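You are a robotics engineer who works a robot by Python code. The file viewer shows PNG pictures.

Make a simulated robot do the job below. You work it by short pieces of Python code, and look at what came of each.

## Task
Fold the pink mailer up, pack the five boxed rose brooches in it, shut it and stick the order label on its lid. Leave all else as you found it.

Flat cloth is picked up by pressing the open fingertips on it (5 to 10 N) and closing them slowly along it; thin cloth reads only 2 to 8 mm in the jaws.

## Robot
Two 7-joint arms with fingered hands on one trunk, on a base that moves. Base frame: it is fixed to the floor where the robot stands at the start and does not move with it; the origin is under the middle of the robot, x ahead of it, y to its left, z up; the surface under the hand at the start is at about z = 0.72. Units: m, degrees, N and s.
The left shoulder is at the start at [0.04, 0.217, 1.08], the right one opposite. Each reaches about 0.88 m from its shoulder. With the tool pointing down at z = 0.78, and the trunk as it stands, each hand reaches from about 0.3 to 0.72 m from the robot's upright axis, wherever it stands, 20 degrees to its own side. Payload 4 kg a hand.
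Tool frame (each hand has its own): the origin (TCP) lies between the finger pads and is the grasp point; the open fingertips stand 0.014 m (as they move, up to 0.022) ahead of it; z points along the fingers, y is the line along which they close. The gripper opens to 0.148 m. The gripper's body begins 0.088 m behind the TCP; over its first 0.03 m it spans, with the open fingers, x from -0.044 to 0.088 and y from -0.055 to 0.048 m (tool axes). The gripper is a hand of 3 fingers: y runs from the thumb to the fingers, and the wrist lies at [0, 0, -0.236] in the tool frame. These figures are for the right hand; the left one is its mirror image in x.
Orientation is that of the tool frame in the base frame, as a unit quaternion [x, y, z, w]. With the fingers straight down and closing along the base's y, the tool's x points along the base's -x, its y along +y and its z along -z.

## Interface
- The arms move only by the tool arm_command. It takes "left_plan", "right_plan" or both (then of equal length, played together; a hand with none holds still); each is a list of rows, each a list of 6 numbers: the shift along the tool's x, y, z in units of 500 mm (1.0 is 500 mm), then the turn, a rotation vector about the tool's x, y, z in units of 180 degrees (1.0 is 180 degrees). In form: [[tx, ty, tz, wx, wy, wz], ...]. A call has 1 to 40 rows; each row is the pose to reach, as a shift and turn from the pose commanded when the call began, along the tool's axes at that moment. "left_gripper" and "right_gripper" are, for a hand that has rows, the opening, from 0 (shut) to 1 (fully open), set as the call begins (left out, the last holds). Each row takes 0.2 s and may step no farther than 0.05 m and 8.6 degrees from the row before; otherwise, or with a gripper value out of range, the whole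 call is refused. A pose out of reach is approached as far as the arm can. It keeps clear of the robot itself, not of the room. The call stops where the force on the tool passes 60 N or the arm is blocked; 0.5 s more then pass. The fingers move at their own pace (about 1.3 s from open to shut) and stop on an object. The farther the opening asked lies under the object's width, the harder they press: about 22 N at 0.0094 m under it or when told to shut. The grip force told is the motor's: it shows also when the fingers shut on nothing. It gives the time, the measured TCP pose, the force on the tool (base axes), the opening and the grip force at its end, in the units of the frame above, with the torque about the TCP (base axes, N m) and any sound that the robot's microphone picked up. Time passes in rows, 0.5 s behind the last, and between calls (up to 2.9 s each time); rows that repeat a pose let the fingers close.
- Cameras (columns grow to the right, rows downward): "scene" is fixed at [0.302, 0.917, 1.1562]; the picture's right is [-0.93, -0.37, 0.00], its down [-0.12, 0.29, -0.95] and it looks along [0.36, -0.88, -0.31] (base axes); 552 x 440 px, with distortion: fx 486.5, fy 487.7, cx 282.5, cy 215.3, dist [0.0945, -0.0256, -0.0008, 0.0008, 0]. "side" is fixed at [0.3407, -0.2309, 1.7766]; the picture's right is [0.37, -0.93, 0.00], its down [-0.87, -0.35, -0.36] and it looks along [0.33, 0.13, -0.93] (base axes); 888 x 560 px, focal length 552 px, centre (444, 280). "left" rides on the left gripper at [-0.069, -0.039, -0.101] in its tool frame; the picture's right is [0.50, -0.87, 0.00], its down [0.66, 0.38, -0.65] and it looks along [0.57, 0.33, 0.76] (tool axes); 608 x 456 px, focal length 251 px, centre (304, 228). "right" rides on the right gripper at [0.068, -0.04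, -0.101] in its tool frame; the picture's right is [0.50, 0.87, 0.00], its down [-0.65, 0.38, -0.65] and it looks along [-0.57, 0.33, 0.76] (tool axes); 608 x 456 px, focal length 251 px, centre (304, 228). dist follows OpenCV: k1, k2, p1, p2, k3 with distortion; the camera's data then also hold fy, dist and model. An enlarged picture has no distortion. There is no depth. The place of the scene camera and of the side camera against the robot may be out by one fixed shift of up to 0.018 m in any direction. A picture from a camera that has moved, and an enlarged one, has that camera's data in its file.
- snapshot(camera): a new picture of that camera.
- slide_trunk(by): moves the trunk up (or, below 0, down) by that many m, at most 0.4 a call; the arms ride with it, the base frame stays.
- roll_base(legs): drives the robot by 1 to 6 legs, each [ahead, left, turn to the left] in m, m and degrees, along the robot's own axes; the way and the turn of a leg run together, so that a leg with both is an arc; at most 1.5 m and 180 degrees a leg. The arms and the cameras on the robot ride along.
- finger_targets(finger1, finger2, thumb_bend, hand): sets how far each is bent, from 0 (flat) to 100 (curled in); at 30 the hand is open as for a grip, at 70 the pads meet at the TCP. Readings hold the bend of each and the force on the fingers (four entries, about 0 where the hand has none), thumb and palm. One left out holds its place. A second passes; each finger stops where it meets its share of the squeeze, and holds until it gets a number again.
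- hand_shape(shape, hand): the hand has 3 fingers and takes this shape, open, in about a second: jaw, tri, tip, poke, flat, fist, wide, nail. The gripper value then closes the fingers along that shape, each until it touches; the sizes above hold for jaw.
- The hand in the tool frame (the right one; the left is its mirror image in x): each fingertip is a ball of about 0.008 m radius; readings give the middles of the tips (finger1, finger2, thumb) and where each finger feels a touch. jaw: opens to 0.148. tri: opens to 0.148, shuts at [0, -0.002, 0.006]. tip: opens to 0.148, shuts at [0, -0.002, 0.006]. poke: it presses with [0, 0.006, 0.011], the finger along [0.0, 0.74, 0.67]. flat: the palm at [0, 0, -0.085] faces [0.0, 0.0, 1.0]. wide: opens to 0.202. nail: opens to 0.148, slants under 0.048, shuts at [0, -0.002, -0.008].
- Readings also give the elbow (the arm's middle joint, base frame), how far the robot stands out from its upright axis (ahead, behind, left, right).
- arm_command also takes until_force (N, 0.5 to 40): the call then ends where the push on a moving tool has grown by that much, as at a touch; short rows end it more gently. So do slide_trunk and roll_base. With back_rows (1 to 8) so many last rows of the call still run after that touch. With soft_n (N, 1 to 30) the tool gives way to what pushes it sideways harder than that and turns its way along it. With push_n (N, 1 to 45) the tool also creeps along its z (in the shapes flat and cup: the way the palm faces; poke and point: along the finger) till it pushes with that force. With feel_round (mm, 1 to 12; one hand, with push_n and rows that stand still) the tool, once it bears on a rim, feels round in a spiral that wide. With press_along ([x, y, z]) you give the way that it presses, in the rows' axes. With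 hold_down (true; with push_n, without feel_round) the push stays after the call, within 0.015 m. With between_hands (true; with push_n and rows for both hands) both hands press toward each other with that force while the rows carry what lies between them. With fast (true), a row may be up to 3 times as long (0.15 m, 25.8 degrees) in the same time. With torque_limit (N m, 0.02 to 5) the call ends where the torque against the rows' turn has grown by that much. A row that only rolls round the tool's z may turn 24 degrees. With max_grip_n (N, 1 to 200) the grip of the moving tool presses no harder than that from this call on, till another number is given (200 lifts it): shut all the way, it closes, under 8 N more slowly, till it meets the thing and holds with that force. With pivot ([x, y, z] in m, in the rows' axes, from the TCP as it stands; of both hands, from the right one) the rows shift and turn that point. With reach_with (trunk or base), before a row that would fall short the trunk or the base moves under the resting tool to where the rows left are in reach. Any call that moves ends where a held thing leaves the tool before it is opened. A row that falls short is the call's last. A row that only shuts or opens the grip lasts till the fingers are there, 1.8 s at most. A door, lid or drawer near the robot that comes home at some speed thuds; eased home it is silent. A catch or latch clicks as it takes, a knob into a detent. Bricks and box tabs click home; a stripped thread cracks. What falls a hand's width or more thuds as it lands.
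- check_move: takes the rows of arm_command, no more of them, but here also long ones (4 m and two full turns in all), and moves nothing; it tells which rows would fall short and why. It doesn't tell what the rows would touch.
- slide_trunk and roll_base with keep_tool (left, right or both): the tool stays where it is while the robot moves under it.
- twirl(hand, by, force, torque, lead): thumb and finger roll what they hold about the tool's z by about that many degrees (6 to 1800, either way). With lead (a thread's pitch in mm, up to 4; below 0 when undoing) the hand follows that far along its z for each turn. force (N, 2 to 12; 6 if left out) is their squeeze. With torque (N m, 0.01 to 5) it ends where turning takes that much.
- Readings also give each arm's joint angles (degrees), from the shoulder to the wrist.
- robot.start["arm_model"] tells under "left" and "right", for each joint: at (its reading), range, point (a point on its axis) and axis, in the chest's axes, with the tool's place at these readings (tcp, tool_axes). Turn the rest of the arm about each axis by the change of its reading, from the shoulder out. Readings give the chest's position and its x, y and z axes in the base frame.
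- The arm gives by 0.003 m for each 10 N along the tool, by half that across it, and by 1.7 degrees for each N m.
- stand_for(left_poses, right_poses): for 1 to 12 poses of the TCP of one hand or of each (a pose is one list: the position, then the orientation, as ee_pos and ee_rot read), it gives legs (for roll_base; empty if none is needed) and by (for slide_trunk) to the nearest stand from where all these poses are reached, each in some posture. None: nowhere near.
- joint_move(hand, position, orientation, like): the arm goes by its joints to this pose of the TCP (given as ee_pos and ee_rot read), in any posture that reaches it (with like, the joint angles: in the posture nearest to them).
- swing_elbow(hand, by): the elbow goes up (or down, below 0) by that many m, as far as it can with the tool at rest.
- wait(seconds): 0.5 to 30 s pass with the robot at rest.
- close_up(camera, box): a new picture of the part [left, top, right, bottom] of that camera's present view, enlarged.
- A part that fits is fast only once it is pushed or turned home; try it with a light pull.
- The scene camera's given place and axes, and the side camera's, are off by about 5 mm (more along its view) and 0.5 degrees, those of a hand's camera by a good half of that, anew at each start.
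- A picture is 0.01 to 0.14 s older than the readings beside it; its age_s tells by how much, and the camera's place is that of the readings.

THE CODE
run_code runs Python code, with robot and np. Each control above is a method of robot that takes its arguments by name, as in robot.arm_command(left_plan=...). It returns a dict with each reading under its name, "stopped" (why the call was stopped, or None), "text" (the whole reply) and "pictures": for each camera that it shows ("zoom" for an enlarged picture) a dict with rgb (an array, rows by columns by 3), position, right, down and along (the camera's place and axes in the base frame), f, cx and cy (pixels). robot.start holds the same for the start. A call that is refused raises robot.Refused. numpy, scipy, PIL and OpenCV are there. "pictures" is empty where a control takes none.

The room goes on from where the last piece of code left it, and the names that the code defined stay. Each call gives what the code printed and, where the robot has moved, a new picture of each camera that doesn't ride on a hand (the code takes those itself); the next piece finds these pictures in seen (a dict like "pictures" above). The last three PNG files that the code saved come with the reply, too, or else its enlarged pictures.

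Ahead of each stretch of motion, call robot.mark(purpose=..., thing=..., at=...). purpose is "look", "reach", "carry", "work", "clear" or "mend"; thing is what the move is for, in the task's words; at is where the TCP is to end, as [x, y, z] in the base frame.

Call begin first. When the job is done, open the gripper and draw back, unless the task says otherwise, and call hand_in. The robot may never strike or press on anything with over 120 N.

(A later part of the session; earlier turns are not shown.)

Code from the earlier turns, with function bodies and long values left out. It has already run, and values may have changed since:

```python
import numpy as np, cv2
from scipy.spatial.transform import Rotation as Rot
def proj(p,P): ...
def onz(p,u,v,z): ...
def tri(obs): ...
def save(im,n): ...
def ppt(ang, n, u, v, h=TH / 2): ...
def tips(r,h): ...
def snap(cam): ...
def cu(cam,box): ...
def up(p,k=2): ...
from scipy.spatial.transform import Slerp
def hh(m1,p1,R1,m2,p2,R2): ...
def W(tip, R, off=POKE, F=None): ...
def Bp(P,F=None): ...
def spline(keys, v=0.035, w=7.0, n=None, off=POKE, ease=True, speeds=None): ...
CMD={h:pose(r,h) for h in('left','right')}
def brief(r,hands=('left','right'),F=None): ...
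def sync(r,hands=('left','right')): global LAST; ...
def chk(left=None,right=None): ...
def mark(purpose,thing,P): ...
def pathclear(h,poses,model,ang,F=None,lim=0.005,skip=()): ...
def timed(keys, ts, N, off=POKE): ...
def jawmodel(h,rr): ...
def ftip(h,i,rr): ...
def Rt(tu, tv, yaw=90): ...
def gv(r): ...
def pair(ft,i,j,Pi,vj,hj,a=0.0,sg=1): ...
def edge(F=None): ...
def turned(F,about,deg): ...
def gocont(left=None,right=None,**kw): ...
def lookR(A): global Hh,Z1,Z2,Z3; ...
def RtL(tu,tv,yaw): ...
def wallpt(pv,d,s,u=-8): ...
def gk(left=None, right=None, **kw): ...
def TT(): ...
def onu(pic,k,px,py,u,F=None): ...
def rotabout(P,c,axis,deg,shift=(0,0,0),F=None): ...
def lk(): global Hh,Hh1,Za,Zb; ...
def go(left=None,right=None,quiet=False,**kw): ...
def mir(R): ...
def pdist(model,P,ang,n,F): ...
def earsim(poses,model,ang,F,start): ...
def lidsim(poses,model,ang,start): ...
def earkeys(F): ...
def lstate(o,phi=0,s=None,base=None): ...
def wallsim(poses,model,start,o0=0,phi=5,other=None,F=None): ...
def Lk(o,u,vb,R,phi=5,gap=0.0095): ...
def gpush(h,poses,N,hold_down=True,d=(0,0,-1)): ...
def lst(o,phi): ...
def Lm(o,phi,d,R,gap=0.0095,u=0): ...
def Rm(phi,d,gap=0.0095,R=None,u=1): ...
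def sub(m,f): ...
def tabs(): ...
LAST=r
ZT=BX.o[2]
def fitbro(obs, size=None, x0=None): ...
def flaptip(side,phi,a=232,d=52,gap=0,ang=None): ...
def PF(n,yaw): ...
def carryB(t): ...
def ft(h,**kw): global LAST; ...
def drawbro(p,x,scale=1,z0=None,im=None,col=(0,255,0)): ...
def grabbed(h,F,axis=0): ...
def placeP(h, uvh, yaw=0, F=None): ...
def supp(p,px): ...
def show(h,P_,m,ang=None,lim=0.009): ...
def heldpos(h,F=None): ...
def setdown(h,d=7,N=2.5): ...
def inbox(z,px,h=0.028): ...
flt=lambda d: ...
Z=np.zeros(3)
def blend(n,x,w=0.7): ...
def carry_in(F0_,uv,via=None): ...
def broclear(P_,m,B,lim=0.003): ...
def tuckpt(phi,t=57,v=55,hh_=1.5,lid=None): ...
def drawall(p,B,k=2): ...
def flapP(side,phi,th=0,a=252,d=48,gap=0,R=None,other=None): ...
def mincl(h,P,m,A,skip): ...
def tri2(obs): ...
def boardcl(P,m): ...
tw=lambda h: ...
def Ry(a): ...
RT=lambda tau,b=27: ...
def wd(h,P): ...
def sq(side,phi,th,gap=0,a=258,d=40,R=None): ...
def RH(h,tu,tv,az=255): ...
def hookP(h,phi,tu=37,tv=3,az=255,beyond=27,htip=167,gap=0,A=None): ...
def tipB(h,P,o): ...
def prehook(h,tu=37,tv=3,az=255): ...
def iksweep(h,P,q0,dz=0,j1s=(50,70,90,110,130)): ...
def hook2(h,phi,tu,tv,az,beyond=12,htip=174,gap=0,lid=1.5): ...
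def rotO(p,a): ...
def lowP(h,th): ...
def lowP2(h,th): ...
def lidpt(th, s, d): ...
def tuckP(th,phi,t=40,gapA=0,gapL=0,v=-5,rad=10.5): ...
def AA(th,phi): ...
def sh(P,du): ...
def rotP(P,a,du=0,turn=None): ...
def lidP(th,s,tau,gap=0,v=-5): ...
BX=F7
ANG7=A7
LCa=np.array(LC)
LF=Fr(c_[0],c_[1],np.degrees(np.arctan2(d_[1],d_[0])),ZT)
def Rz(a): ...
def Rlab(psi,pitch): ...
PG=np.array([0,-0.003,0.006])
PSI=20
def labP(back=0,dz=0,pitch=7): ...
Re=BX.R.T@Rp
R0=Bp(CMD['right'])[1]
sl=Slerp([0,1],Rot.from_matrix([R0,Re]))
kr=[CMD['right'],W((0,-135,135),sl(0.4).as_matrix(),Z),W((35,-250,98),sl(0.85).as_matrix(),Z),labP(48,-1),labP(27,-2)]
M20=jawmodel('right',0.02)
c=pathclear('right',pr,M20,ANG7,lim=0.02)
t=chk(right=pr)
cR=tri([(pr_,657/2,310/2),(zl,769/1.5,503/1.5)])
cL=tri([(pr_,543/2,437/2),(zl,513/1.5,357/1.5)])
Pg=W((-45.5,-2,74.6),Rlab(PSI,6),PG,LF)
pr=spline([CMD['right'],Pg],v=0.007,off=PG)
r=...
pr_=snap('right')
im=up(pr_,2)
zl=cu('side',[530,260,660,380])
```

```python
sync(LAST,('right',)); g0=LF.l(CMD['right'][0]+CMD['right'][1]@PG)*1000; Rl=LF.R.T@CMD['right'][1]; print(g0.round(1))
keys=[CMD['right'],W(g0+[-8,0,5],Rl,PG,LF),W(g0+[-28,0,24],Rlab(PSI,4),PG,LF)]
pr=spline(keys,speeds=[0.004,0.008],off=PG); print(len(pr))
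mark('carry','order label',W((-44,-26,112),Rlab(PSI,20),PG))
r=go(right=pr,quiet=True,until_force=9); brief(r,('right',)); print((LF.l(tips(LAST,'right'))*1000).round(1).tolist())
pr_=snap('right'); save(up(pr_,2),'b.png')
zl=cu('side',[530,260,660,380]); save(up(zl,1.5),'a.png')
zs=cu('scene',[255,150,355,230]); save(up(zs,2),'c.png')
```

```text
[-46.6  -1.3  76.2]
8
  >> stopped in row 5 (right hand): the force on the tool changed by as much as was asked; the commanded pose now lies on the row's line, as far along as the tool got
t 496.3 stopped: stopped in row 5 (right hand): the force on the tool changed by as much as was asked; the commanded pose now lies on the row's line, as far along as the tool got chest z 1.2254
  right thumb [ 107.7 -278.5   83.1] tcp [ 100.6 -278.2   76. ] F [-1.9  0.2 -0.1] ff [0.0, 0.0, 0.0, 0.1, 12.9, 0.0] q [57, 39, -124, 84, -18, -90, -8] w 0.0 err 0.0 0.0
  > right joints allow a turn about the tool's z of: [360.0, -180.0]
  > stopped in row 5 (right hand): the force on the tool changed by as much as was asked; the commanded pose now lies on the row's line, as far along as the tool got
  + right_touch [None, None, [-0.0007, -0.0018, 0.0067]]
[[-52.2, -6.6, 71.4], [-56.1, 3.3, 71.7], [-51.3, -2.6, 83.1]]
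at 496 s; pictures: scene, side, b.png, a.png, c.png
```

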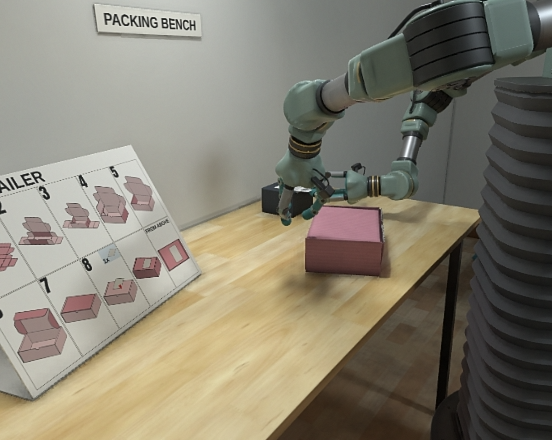

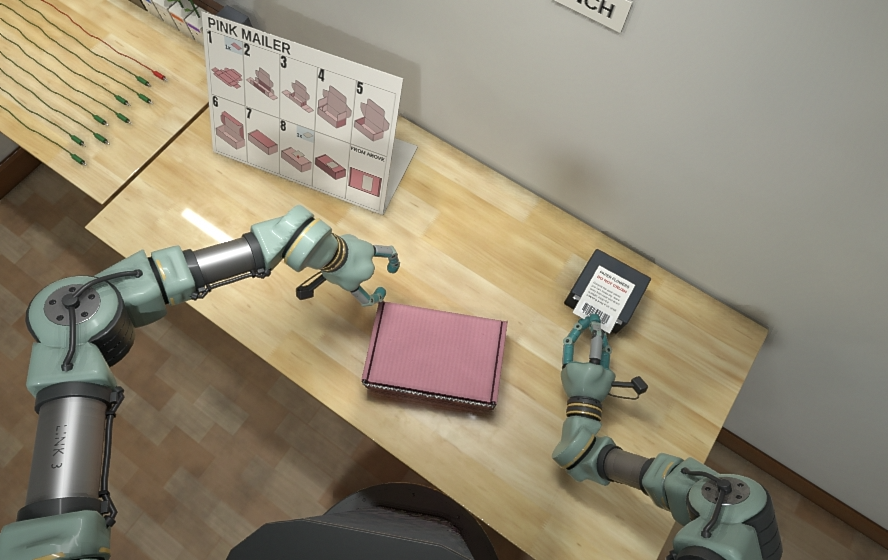

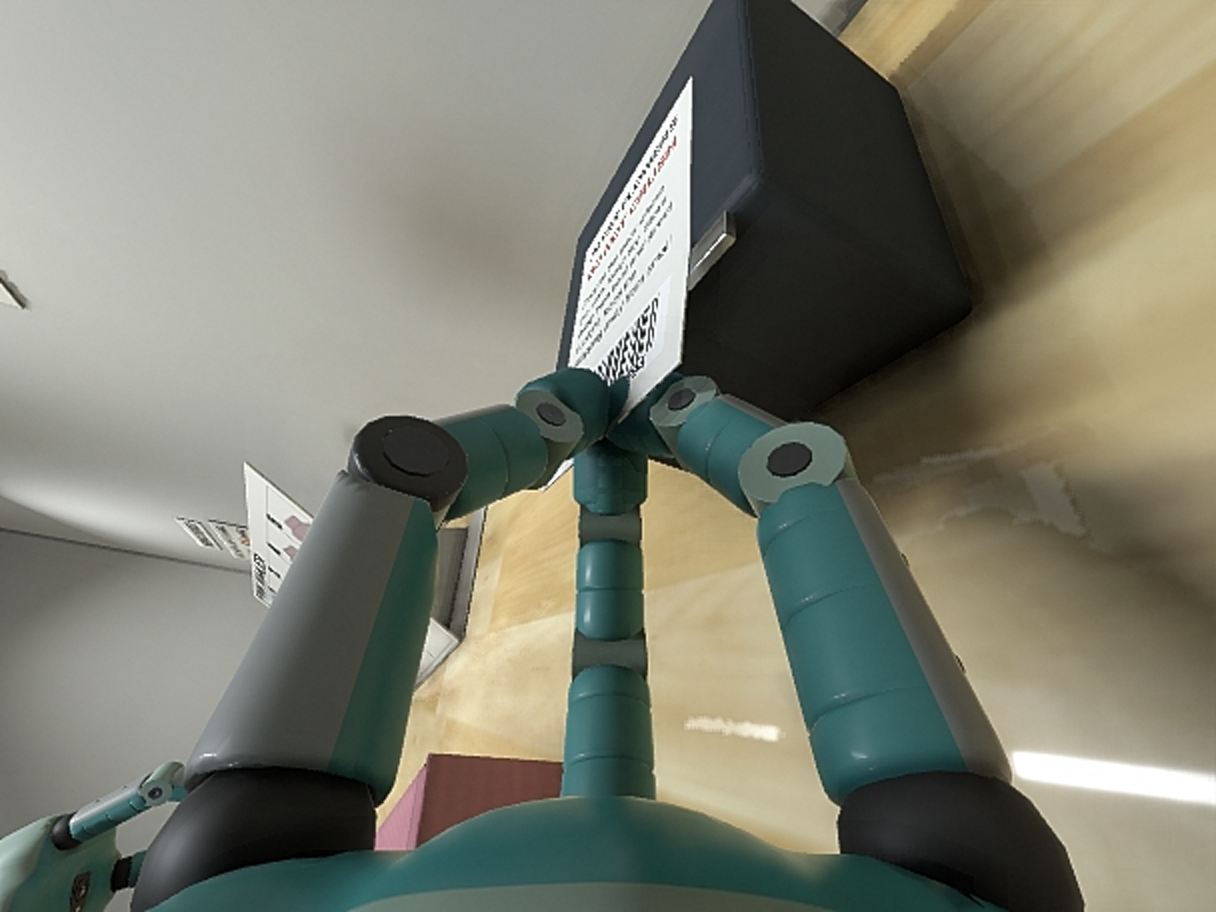

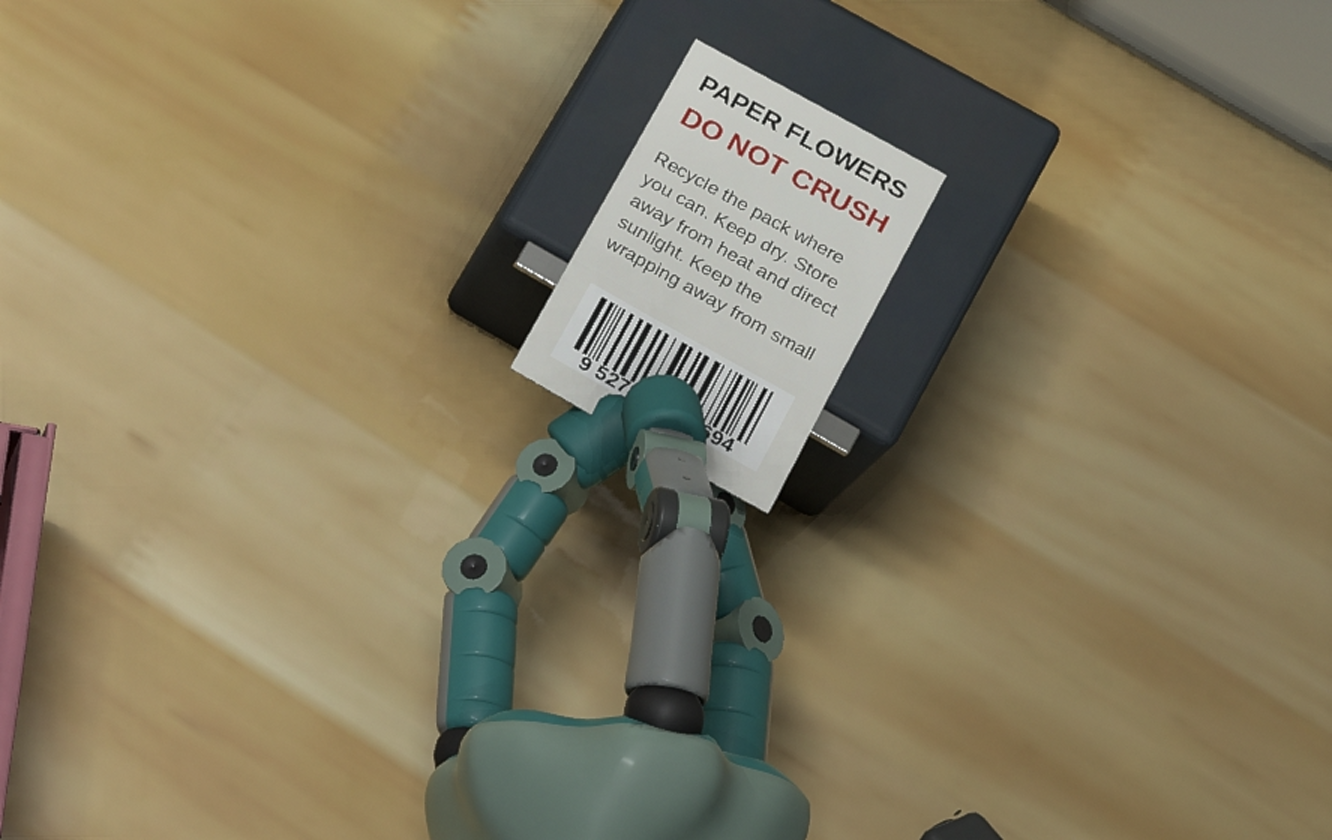

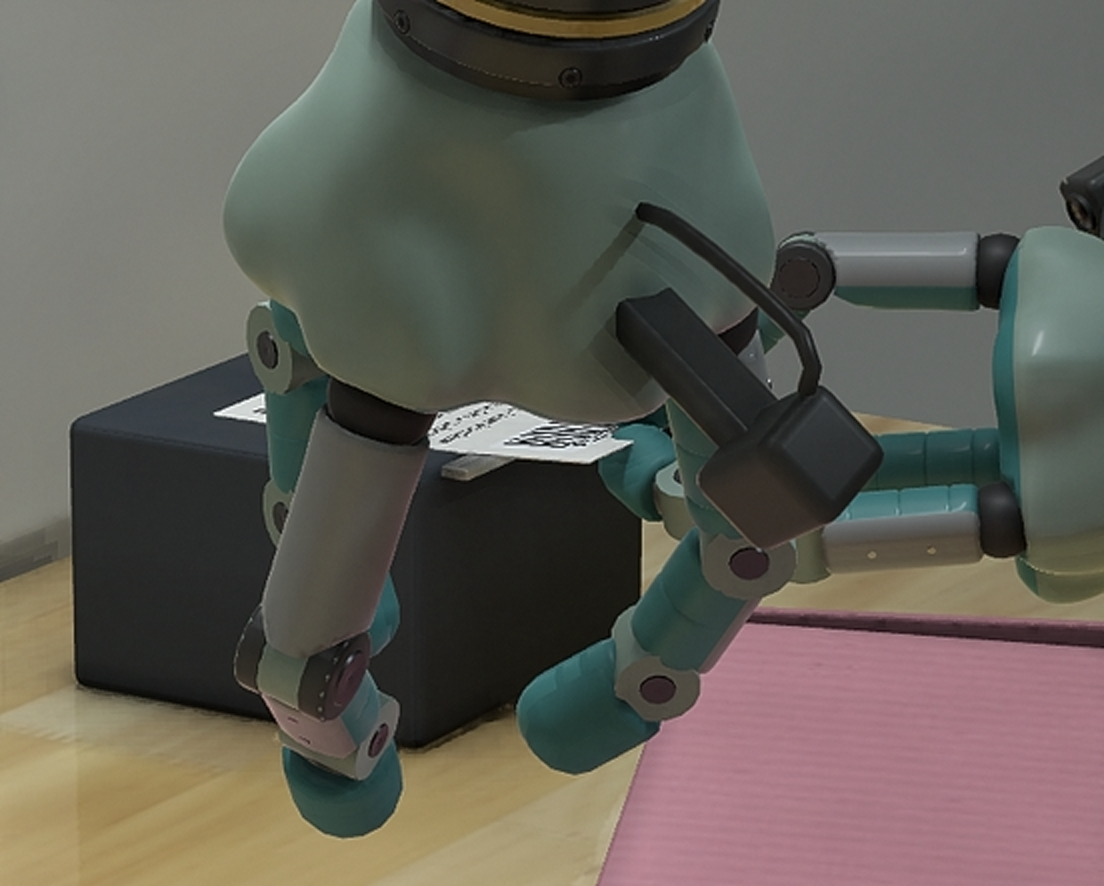

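```python
sync(LAST,('right',)); g0=LF.l(CMD['right'][0]+CMD['right'][1]@PG)*1000
Pa=W((-45,-26,150),Rlab(PSI,10),PG); Pm=W(g0+[-38,8,58],Rlab(PSI,5),PG,LF)
sl=Slerp([0,1],Rot.from_matrix([BX.R.T@Pm[1],BX.R.T@Pa[1]]))
keys=[CMD['right'],W(g0+[-10,0,14],Rlab(PSI,5),PG,LF),Pm,W((-5,-150,156),sl(0.55).as_matrix(),PG),Pa]
pr=spline(keys,speeds=[0.007,0.014,0.022,0.02],w=5,off=PG); t=chk(right=pr); print(len(pr),t[:150],min(wd('right',P) for P in pr))
if t.startswith('every'):
    r=gk(right=pr); TT()
    pr_=snap('right'); save(up(pr_,2),'b.png')
    z=cu('side',[340,260,560,440]); save(up(z,1.5),'a.png')
    z2=cu('scene',[280,140,440,290]); save(up(z2,2),'c.png')
```

```text
21 every row is in reach
right fingertips at the last pose, as now bent (base frame): [[0.528, -0.178, 0.86], [0.522, -0.168, 0.86], [0.528, -0.173, 0.87 0.376
t 501.1 stopped: None chest z 1.2264
  left thumb [114.5 144.2 123.3] tcp [104.  123.4 136.1] F [ 0.2 -0.2 -0.3] ff [0.0, 0.1, 0.0, 0.0, 0.1, 0.1] q [80, 29, -102, 78, -104, 57, 103] w 0.0358 err 2.0 0.1
  right thumb [-45.7 -25.1 149.9] tcp [-52.9 -27.6 143.3] F [ 1.3 -0.4 -0.5] ff [0.0, 0.0, 0.0, 0.0, 11.9, 0.0] q [55, 28, -124, 120, -12, -108, -32] w 0.0 err 5.1 0.8
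  > right joints allow a turn about the tool's z of: [290.0, -170.0]
  + right_touch [None, None, [-0.0002, -0.0025, 0.0058]]
left [[80.3, 116.2, 128.2], [121.9, 103.2, 140.4], [114.5, 144.2, 123.3]] [60.0, 60.0, 60.0]
right [[-47.4, -29.3, 138.3], [-51.3, -19.3, 138.8], [-45.7, -25.1, 149.9]] [71.0, 70.0, 70.0]
at 501 s; pictures: scene, side, b.png, a.png, c.png
```

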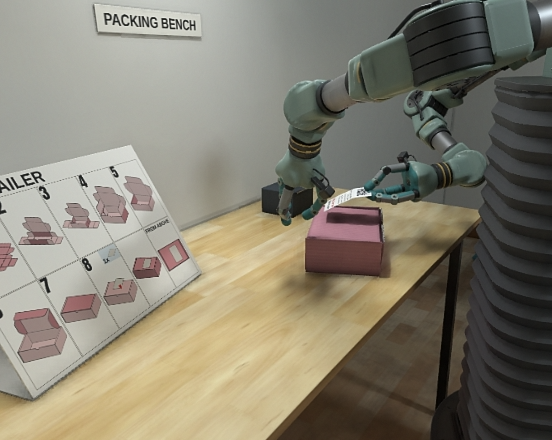

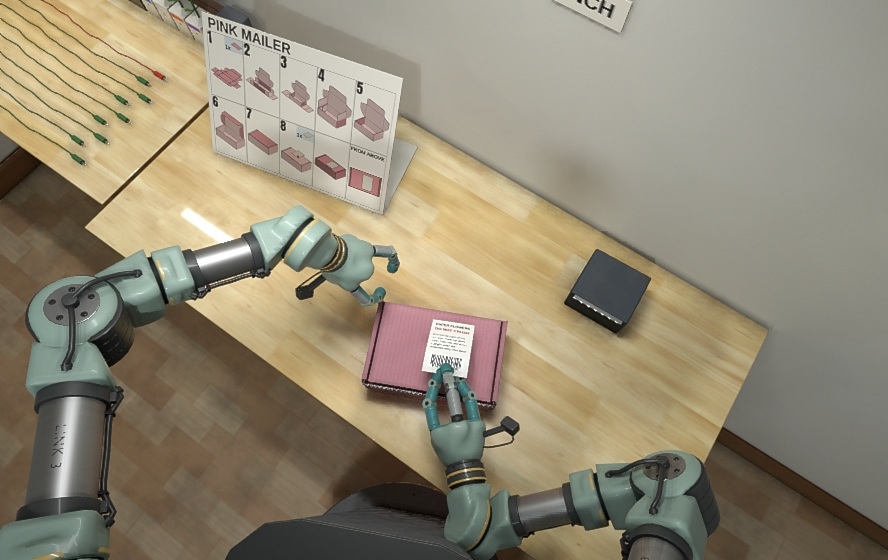

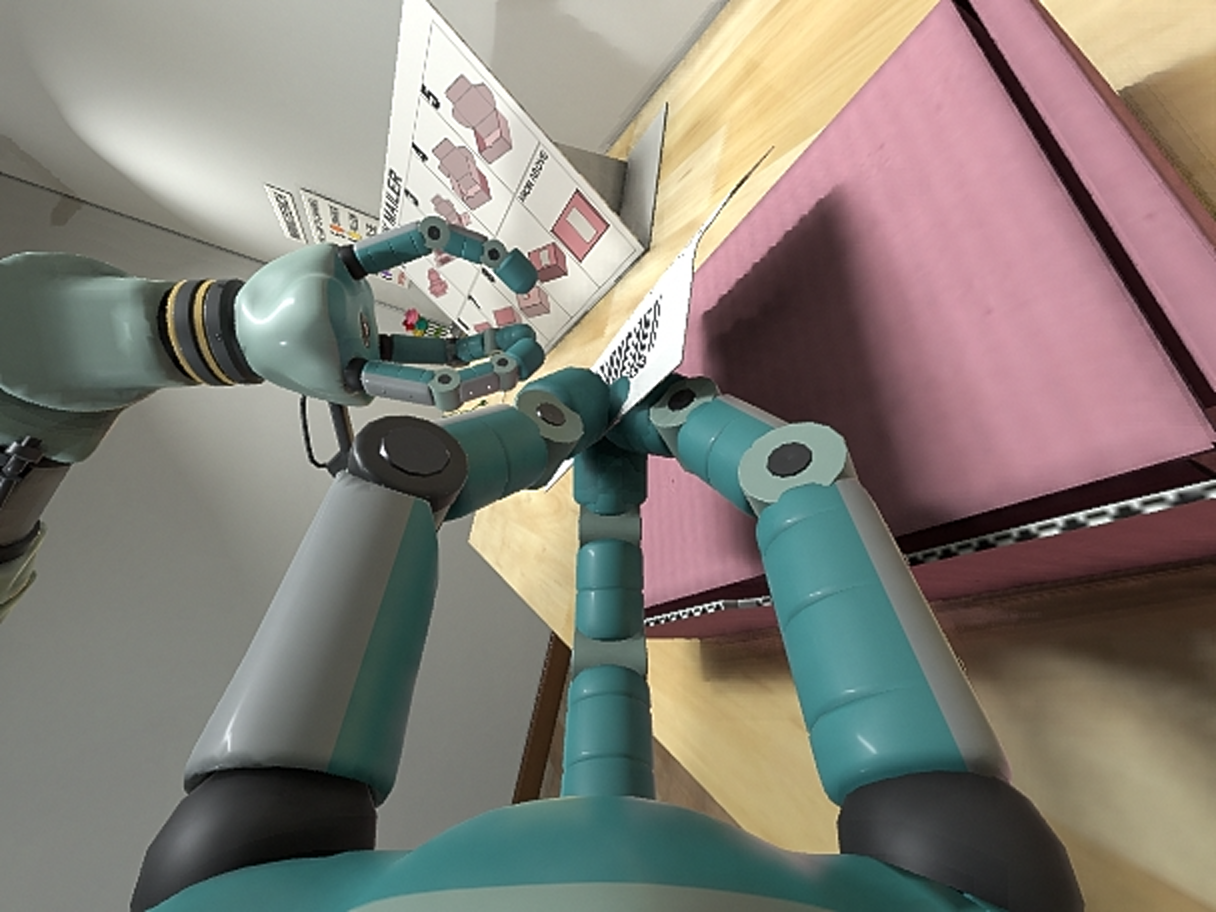

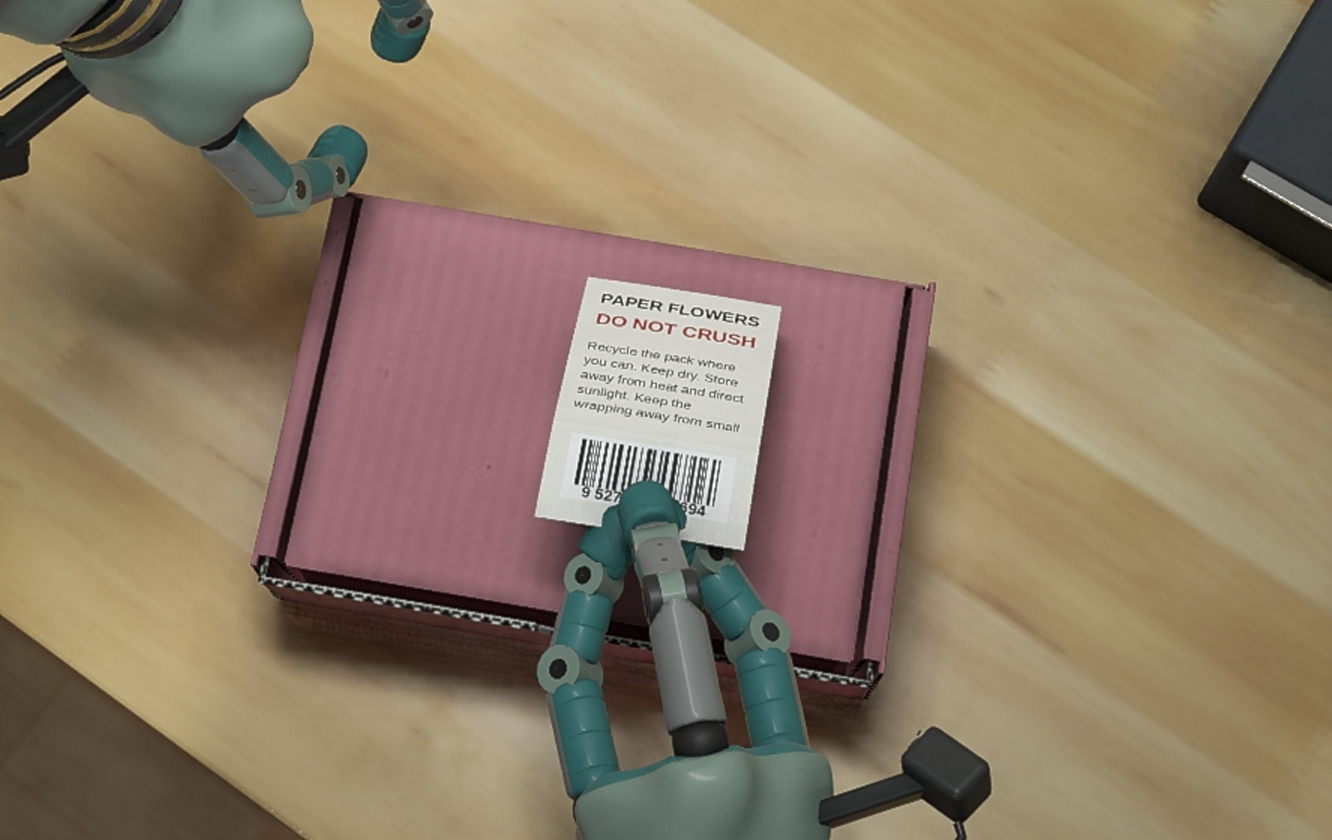

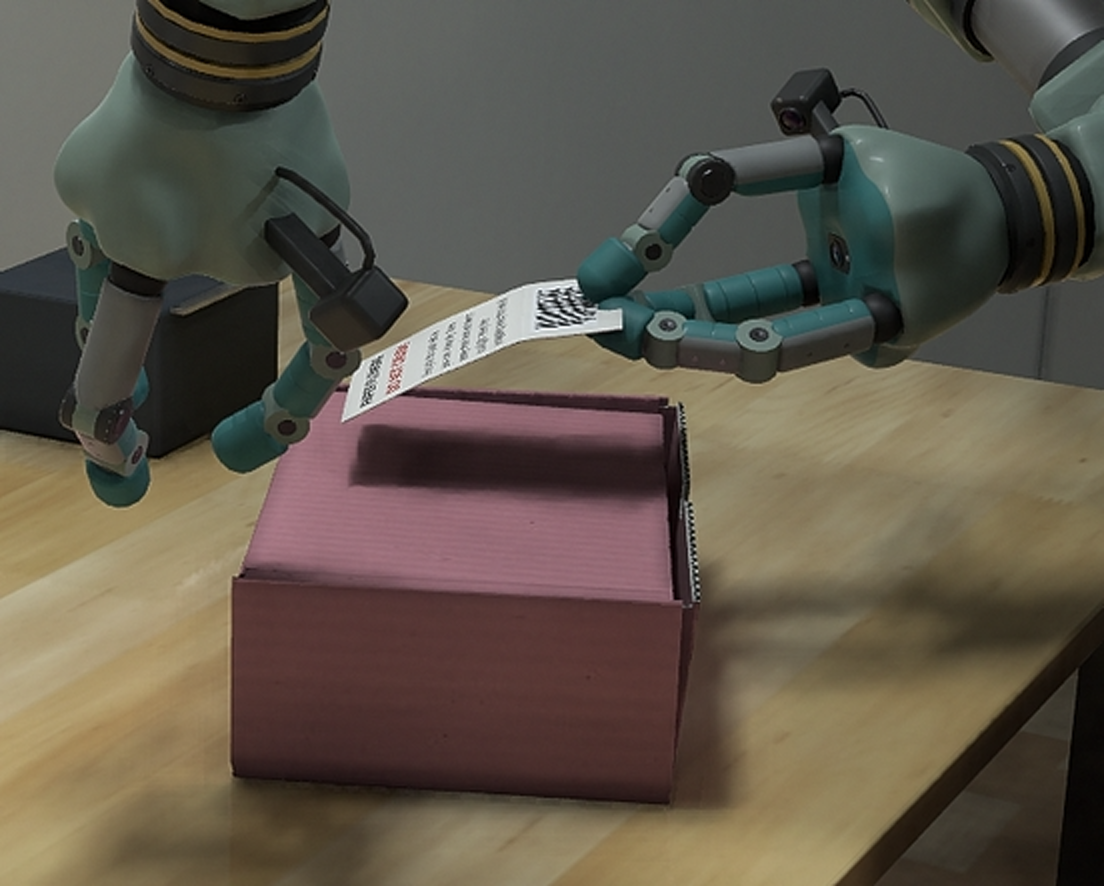

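```python
Q={'FL':tri([(z,588/1.5,277/1.5),(z2,342/2,421/2)]),'FR':tri([(z,781/1.5,306/1.5),(pr_,773/2,147/2)]),'NL':tri([(z,535/1.5,517/1.5),(z2,622/2,330/2),(pr_,546/2,489/2)]),'NR':tri([(z,744/1.5,550/1.5),(pr_,681/2,363/2)])}
for k,(X,e) in Q.items(): print(k,(BX.l(X)*1000).round(1),np.round(e,4))
for n,px in[('backL',(363,196)),('backR',(906,287)),('frontL',(288,567)),('frontR',(853,663))]: print(n,(BX.l(onz(z,px[0]/1.5,px[1]/1.5,ZT+0.075))*1000).round(1))
print([(ppt(ANG7,'lid',a,0,0)*1000).round(1) for a in(0.150,0.2985)])
H=cv2.getPerspectiveTransform(np.float32([[680,340],[935,432],[915,583],[665,491]]),np.float32([[76,120],[76,-120],[-76,-120],[-76,120]]))
print(cv2.perspectiveTransform(np.float32([[[787,400],[866,429],[852,540],[773,511]]]),H).round(1))
```

```text
FL [ 49.7  13.5 102.6] [0.0001 0.0001]
FR [ 51.3 -61.9 101.6] [0.0001 0.0001]
NL [-53.2  12.9 142.3] [0.0007 0.0005 0.0011]
NR [-52.8 -62.3 143.6] [0.0002 0.0002]
backL [ 76.1 110.8  75. ]
backR [  75.5 -109.8   75. ]
frontL [-75.2 107.8  75. ]
frontR [ -74.3 -109.8   75. ]
[array([74.1,  0. , 76.7]), array([-74.3,   0. ,  72.6])]
[[[ 55.6  16.4]
  [ 55.2 -58. ]
  [-56.6 -57.8]
  [-56.6  17.7]]]
at 501 s; pictures: none, as the robot has not moved
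```

```python
sync(LAST); pR,RR_=CMD['right']; ON=RR_.T@((Q['NL'][0]+Q['NR'][0])/2-pR); print((ON*1000).round(1))
Rc=BX.R.T@RR_
kr=[CMD['right'],W((-48,-21,122),Rc,ON),W((-48.5,-20.5,115),Ry(-2)@Rc,ON),W((-51,-20.5,105),Ry(-9)@Rc,ON)]
RL=0.026; ML=jawmodel('left',RL); OF=(ftip('left',0,RL)+ftip('left',1,RL))/2
def prP(u,h,tu=8): return W((u,-20.5,h),Rt(tu,0,180),OF)
kl=[CMD['left'],W((70,55,135),Rt(10,-10,215),OF),W((42,-15,118),Rt(8,-1,183),OF),prP(39,104)]
pl=spline(kl,speeds=[0.025,0.022,0.01],w=6.5,off=OF); N=len(pl)
pr=timed(kr,[0,5,7,11],N,off=ON); M8=jawmodel('right',0.008)
print(N,pathclear('right',pr,M8,ANG7,lim=0.012),hh(ML,*Bp(prP(39,86)),M8,*Bp(pr[-1])))
t=chk(pl+[prP(39,86),prP(0,86),prP(-38,85)],pr); print(t[:300])
```

```text
[-2.8  0.4  0.9]
15 {'F:f1prox': (7.8, 10), 'F:f1mid': (11.4, 10), 'lid:f1prox': (11.0, 10)} (55, 'palm', 'thprox')
every row is in reach
left fingertips at the last pose, as now bent (base frame): [[0.53, -0.146, 0.803], [0.539, -0.19, 0.803], [0.572, -0.16, 0.809]]
right fingertips at the last pose, as now bent (base frame): [[0.528, -0.173, 0.821], [0.523, -0.164, 0.822], [0.53, -0.168, 0.831]]
at 501 s; pictures: scene, side
```

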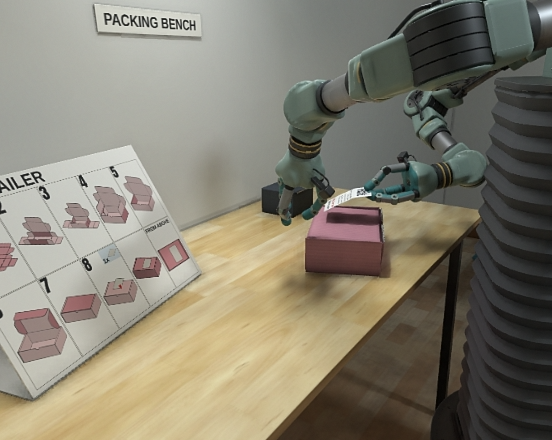

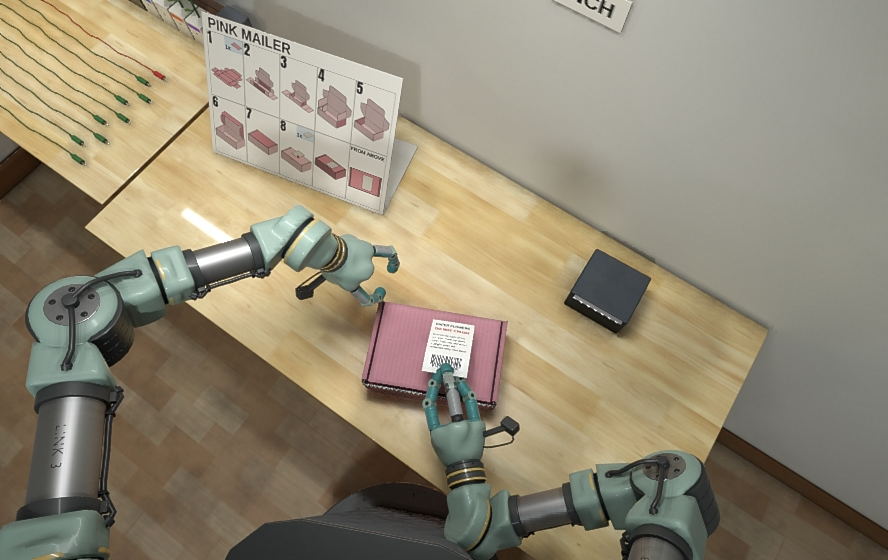

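```python
mark('carry','order label',pr[-1])
r=gk(pl,pr); TT()
pr_=snap('right'); pl_=snap('left'); save(np.hstack([up(pl_,1.5),up(pr_,1.5)]),'b.png')
z=cu('side',[340,260,560,440]); save(up(z,1.5),'a.png')
z2=cu('scene',[290,160,420,280]); save(up(z2,2),'c.png')
```

```text
t 505.4 stopped: None chest z 1.2257
  left thumb [ 76.7 -20.3 108.7] tcp [ 50.2 -20.1 111.4] F [-0.4 -0.2  0.1] ff [0.0, 0.0, 0.0, 0.0, 0.0, 0.0] q [88, -1, -120, 71, -110, 69, 56] w 0.0362 err 1.0 0.2
  right thumb [-41.4 -20.3 114.2] tcp [-49.4 -22.8 108.8] F [0.7 0.4 0.2] ff [0.0, 0.0, 0.1, 0.1, 11.8, 0.0] q [56, 28, -124, 118, -7, -101, -32] w 0.0 err 3.8 0.5
  > left joints allow a turn about the tool's z of: [230.0, -140.0]
  > right joints allow a turn about the tool's z of: [280.0, -170.0]
  + right_touch [None, None, [0.0002, -0.001, 0.0057]]
left [[38.4, 1.9, 104.2], [38.3, -43.3, 103.3], [76.7, -20.3, 108.7]] [60.0, 60.0, 60.0]
right [[-44.8, -24.4, 103.1], [-48.6, -14.5, 104.1], [-41.4, -20.3, 114.2]] [71.0, 70.0, 70.0]
at 505 s; pictures: scene, side, b.png, a.png, c.png
```

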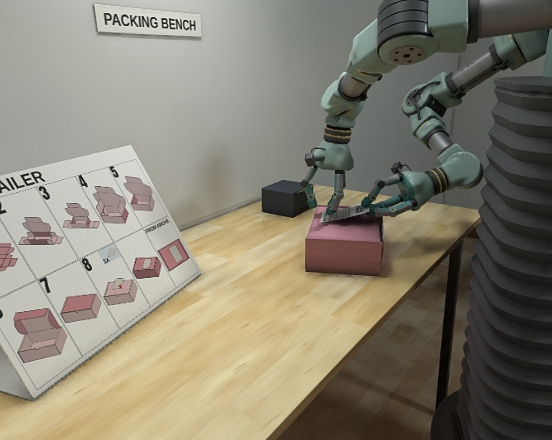

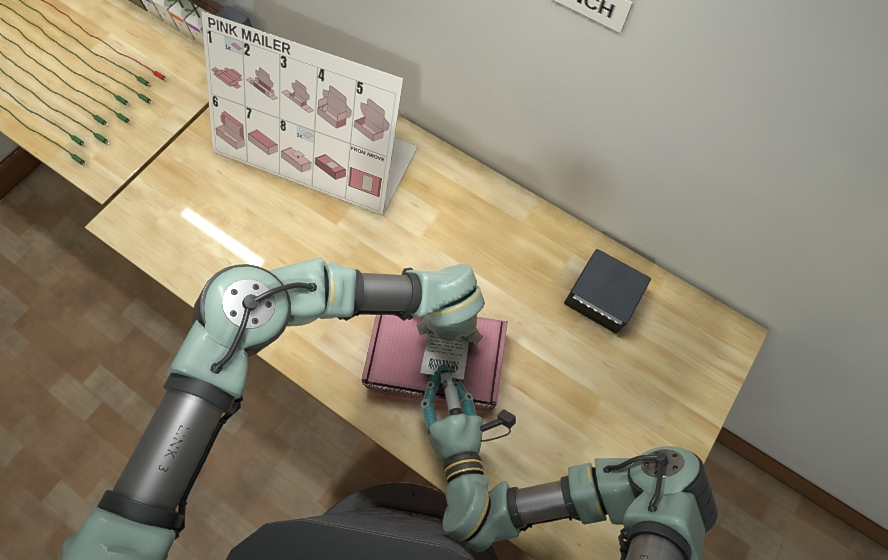

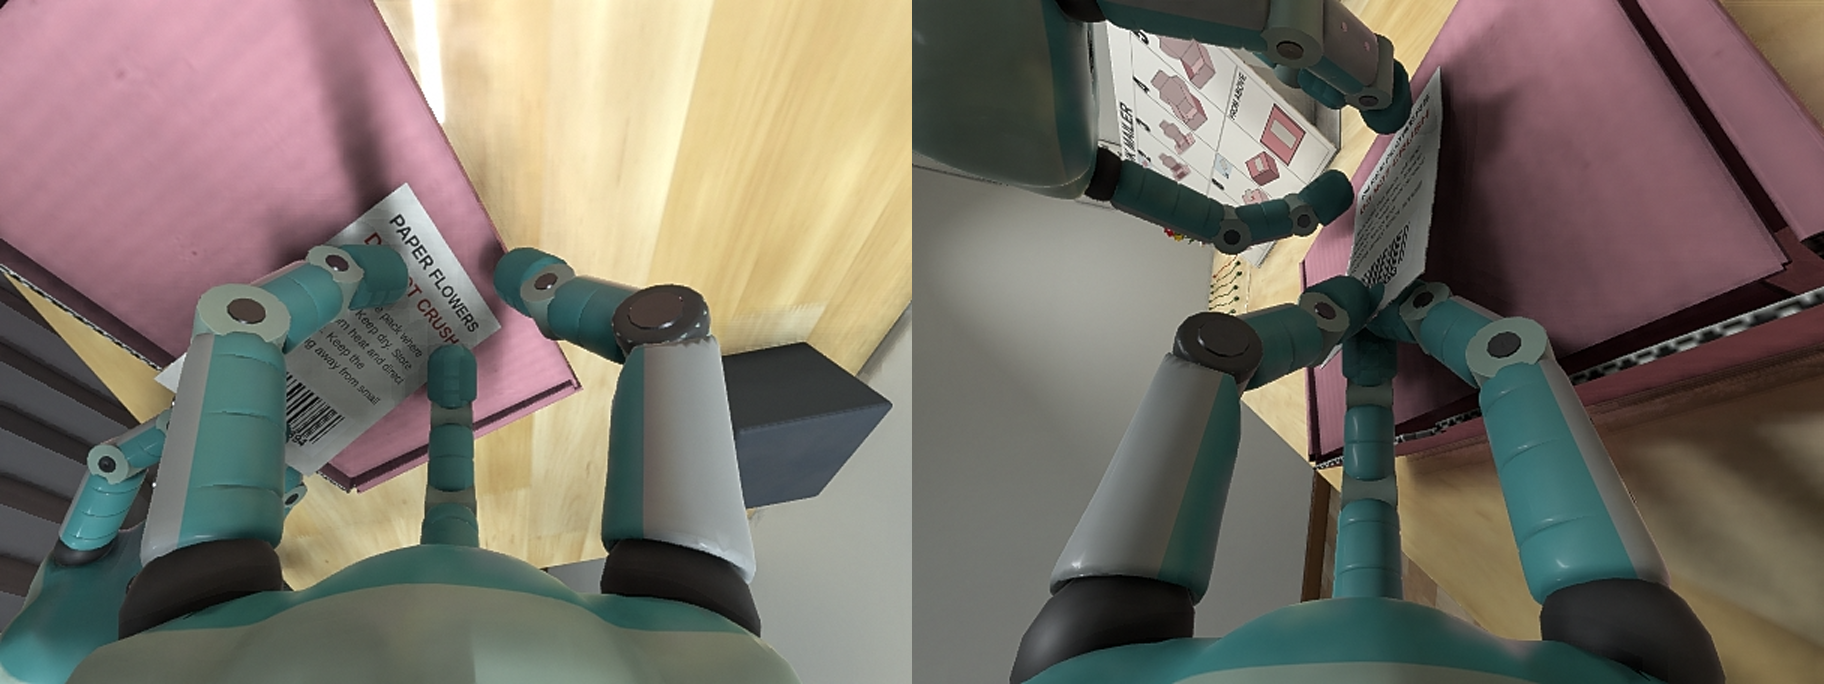

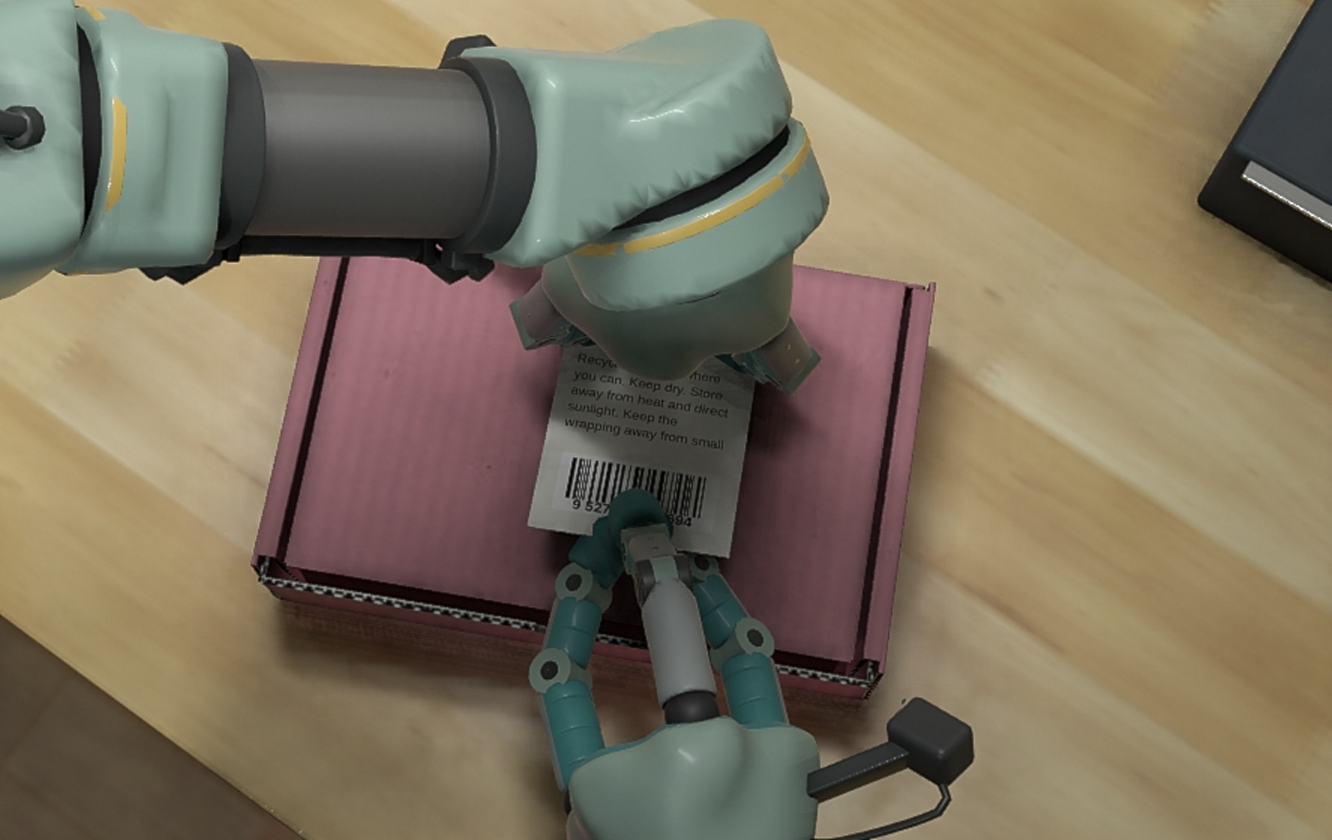

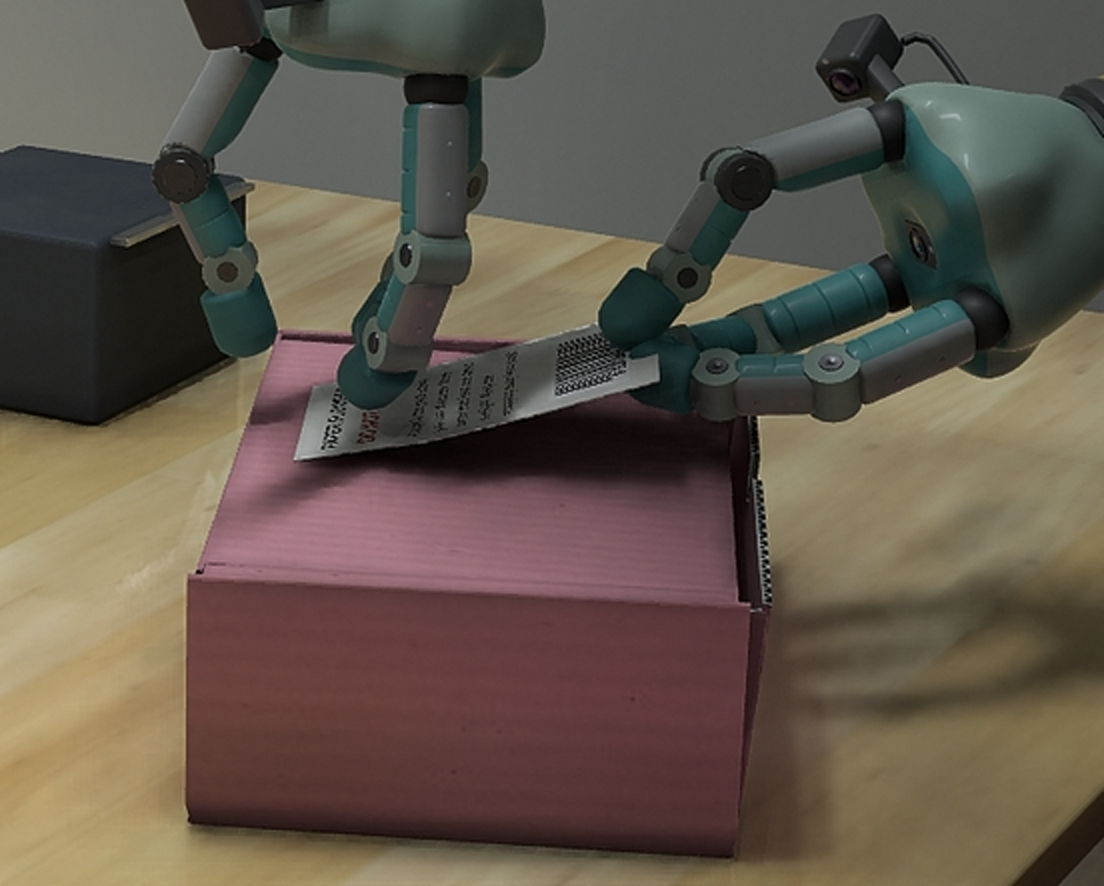

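```python
for k,o in{'FL':[(pl_,406/1.5,183/1.5),(z2,294/2,460/2)],'FR':[(pl_,500/1.5,330/1.5),(z2,314/2,386/2)],'NL':[(z,528/1.5,525/1.5),(z2,660/2,381/2)]}.items():
    X,e=tri(o); print(k,(BX.l(X)*1000).round(1),np.round(e,4))
sync(LAST,('left',))
pl=spline([CMD['left'],prP(40,92),prP(40,80)],speeds=[0.005,0.0025],off=OF,ease=False)
mark('work','order label',prP(40,86))
r=gk(left=pl,until_force=5); TT()
r=gpush('left',[CMD['left']]*3,9); TT()
z2=cu('scene',[290,160,420,280]); save(up(z2,2),'c.png')
```

```text
FL [58.7 17.6 77.2] [0.0004 0.0004]
FR [ 58.8 -58.5  77.3] [0.0002 0.0002]
NL [-50.6  18.  107.9] [0.0004 0.0004]
  >> stopped in row 7 (left hand): the force on the tool changed by as much as was asked; the commanded pose now lies on the row's line, as far along as the tool got
t 507.3 stopped: stopped in row 7 (left hand): the force on the tool changed by as much as was asked; the commanded pose now lies on the row's line, as far along as the tool got chest z 1.2257
  left thumb [ 78.5 -21.5  92.1] tcp [ 52.  -21.2  94.8] F [-0.1  0.1  4. ] ff [1.9, 1.3, 0.0, 0.1, 0.1, 0.1] q [86, -2, -120, 68, -111, 68, 55] w 0.0358 err 0.0 0.0
  right thumb [-41.4 -20.2 114.4] tcp [-49.5 -22.7 109. ] F [-0.2  0.2 -0.3] ff [0.0, 0.1, 0.1, 0.0, 11.8, 0.1] q [56, 28, -124, 118, -7, -101, -32] w 0.0 err 4.0 0.5
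  > left joints allow a turn about the tool's z of: [230.0, -140.0]
  > stopped in row 7 (left hand): the force on the tool changed by as much as was asked; the commanded pose now lies on the row's line, as far along as the tool got
  + left_touch [[-0.0182, 0.0164, 0.0154], [0.0175, 0.0174, 0.0147], None]
  + right_touch [None, None, [-0.0002, -0.0021, 0.0056]]
left [[40.6, 1.7, 87.0], [39.3, -43.1, 87.2], [78.5, -21.5, 92.1]] [60.0, 61.0, 60.0]
right [[-44.8, -24.3, 103.3], [-48.6, -14.4, 104.3], [-41.4, -20.2, 114.4]] [71.0, 70.0, 70.0]
t 508.4 stopped: None chest z 1.2269
  left thumb [ 78.6 -21.3  92.1] tcp [ 52.1 -21.   94.8] F [-1.6  2.5  9.9] ff [5.2, 4.6, 0.0, 0.1, 0.1, 0.0] q [85, -2, -120, 68, -110, 68, 55] w 0.0355 err 0.0 0.0
  right thumb [-41.5 -20.1 114.3] tcp [-49.6 -22.7 108.9] F [ 1.3 -0.9 -0.7] ff [0.1, 0.0, 0.0, 0.0, 11.7, 0.0] q [56, 28, -124, 118, -7, -101, -32] w 0.0 err 3.8 0.5
  > left joints allow a turn about the tool's z of: [230.0, -140.0]
  + left_mean force [-1.34, 1.04, 7.16]
  + left_still pressing with 9
  + left_touch [[-0.0181, 0.0164, 0.0153], [0.0183, 0.0168, 0.0148], None]
  + right_mean force [0.4, -0.06, -0.22]
  + right_touch [None, None, [0.0, -0.0015, 0.0061]]
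left [[40.2, 1.2, 87.2], [39.5, -43.0, 87.2], [78.6, -21.3, 92.1]] [60.0, 61.0, 60.0]
right [[-44.9, -24.3, 103.2], [-48.7, -14.4, 104.2], [-41.5, -20.1, 114.3]] [71.0, 70.0, 70.0]
at 508 s; pictures: scene, side, c.png
```

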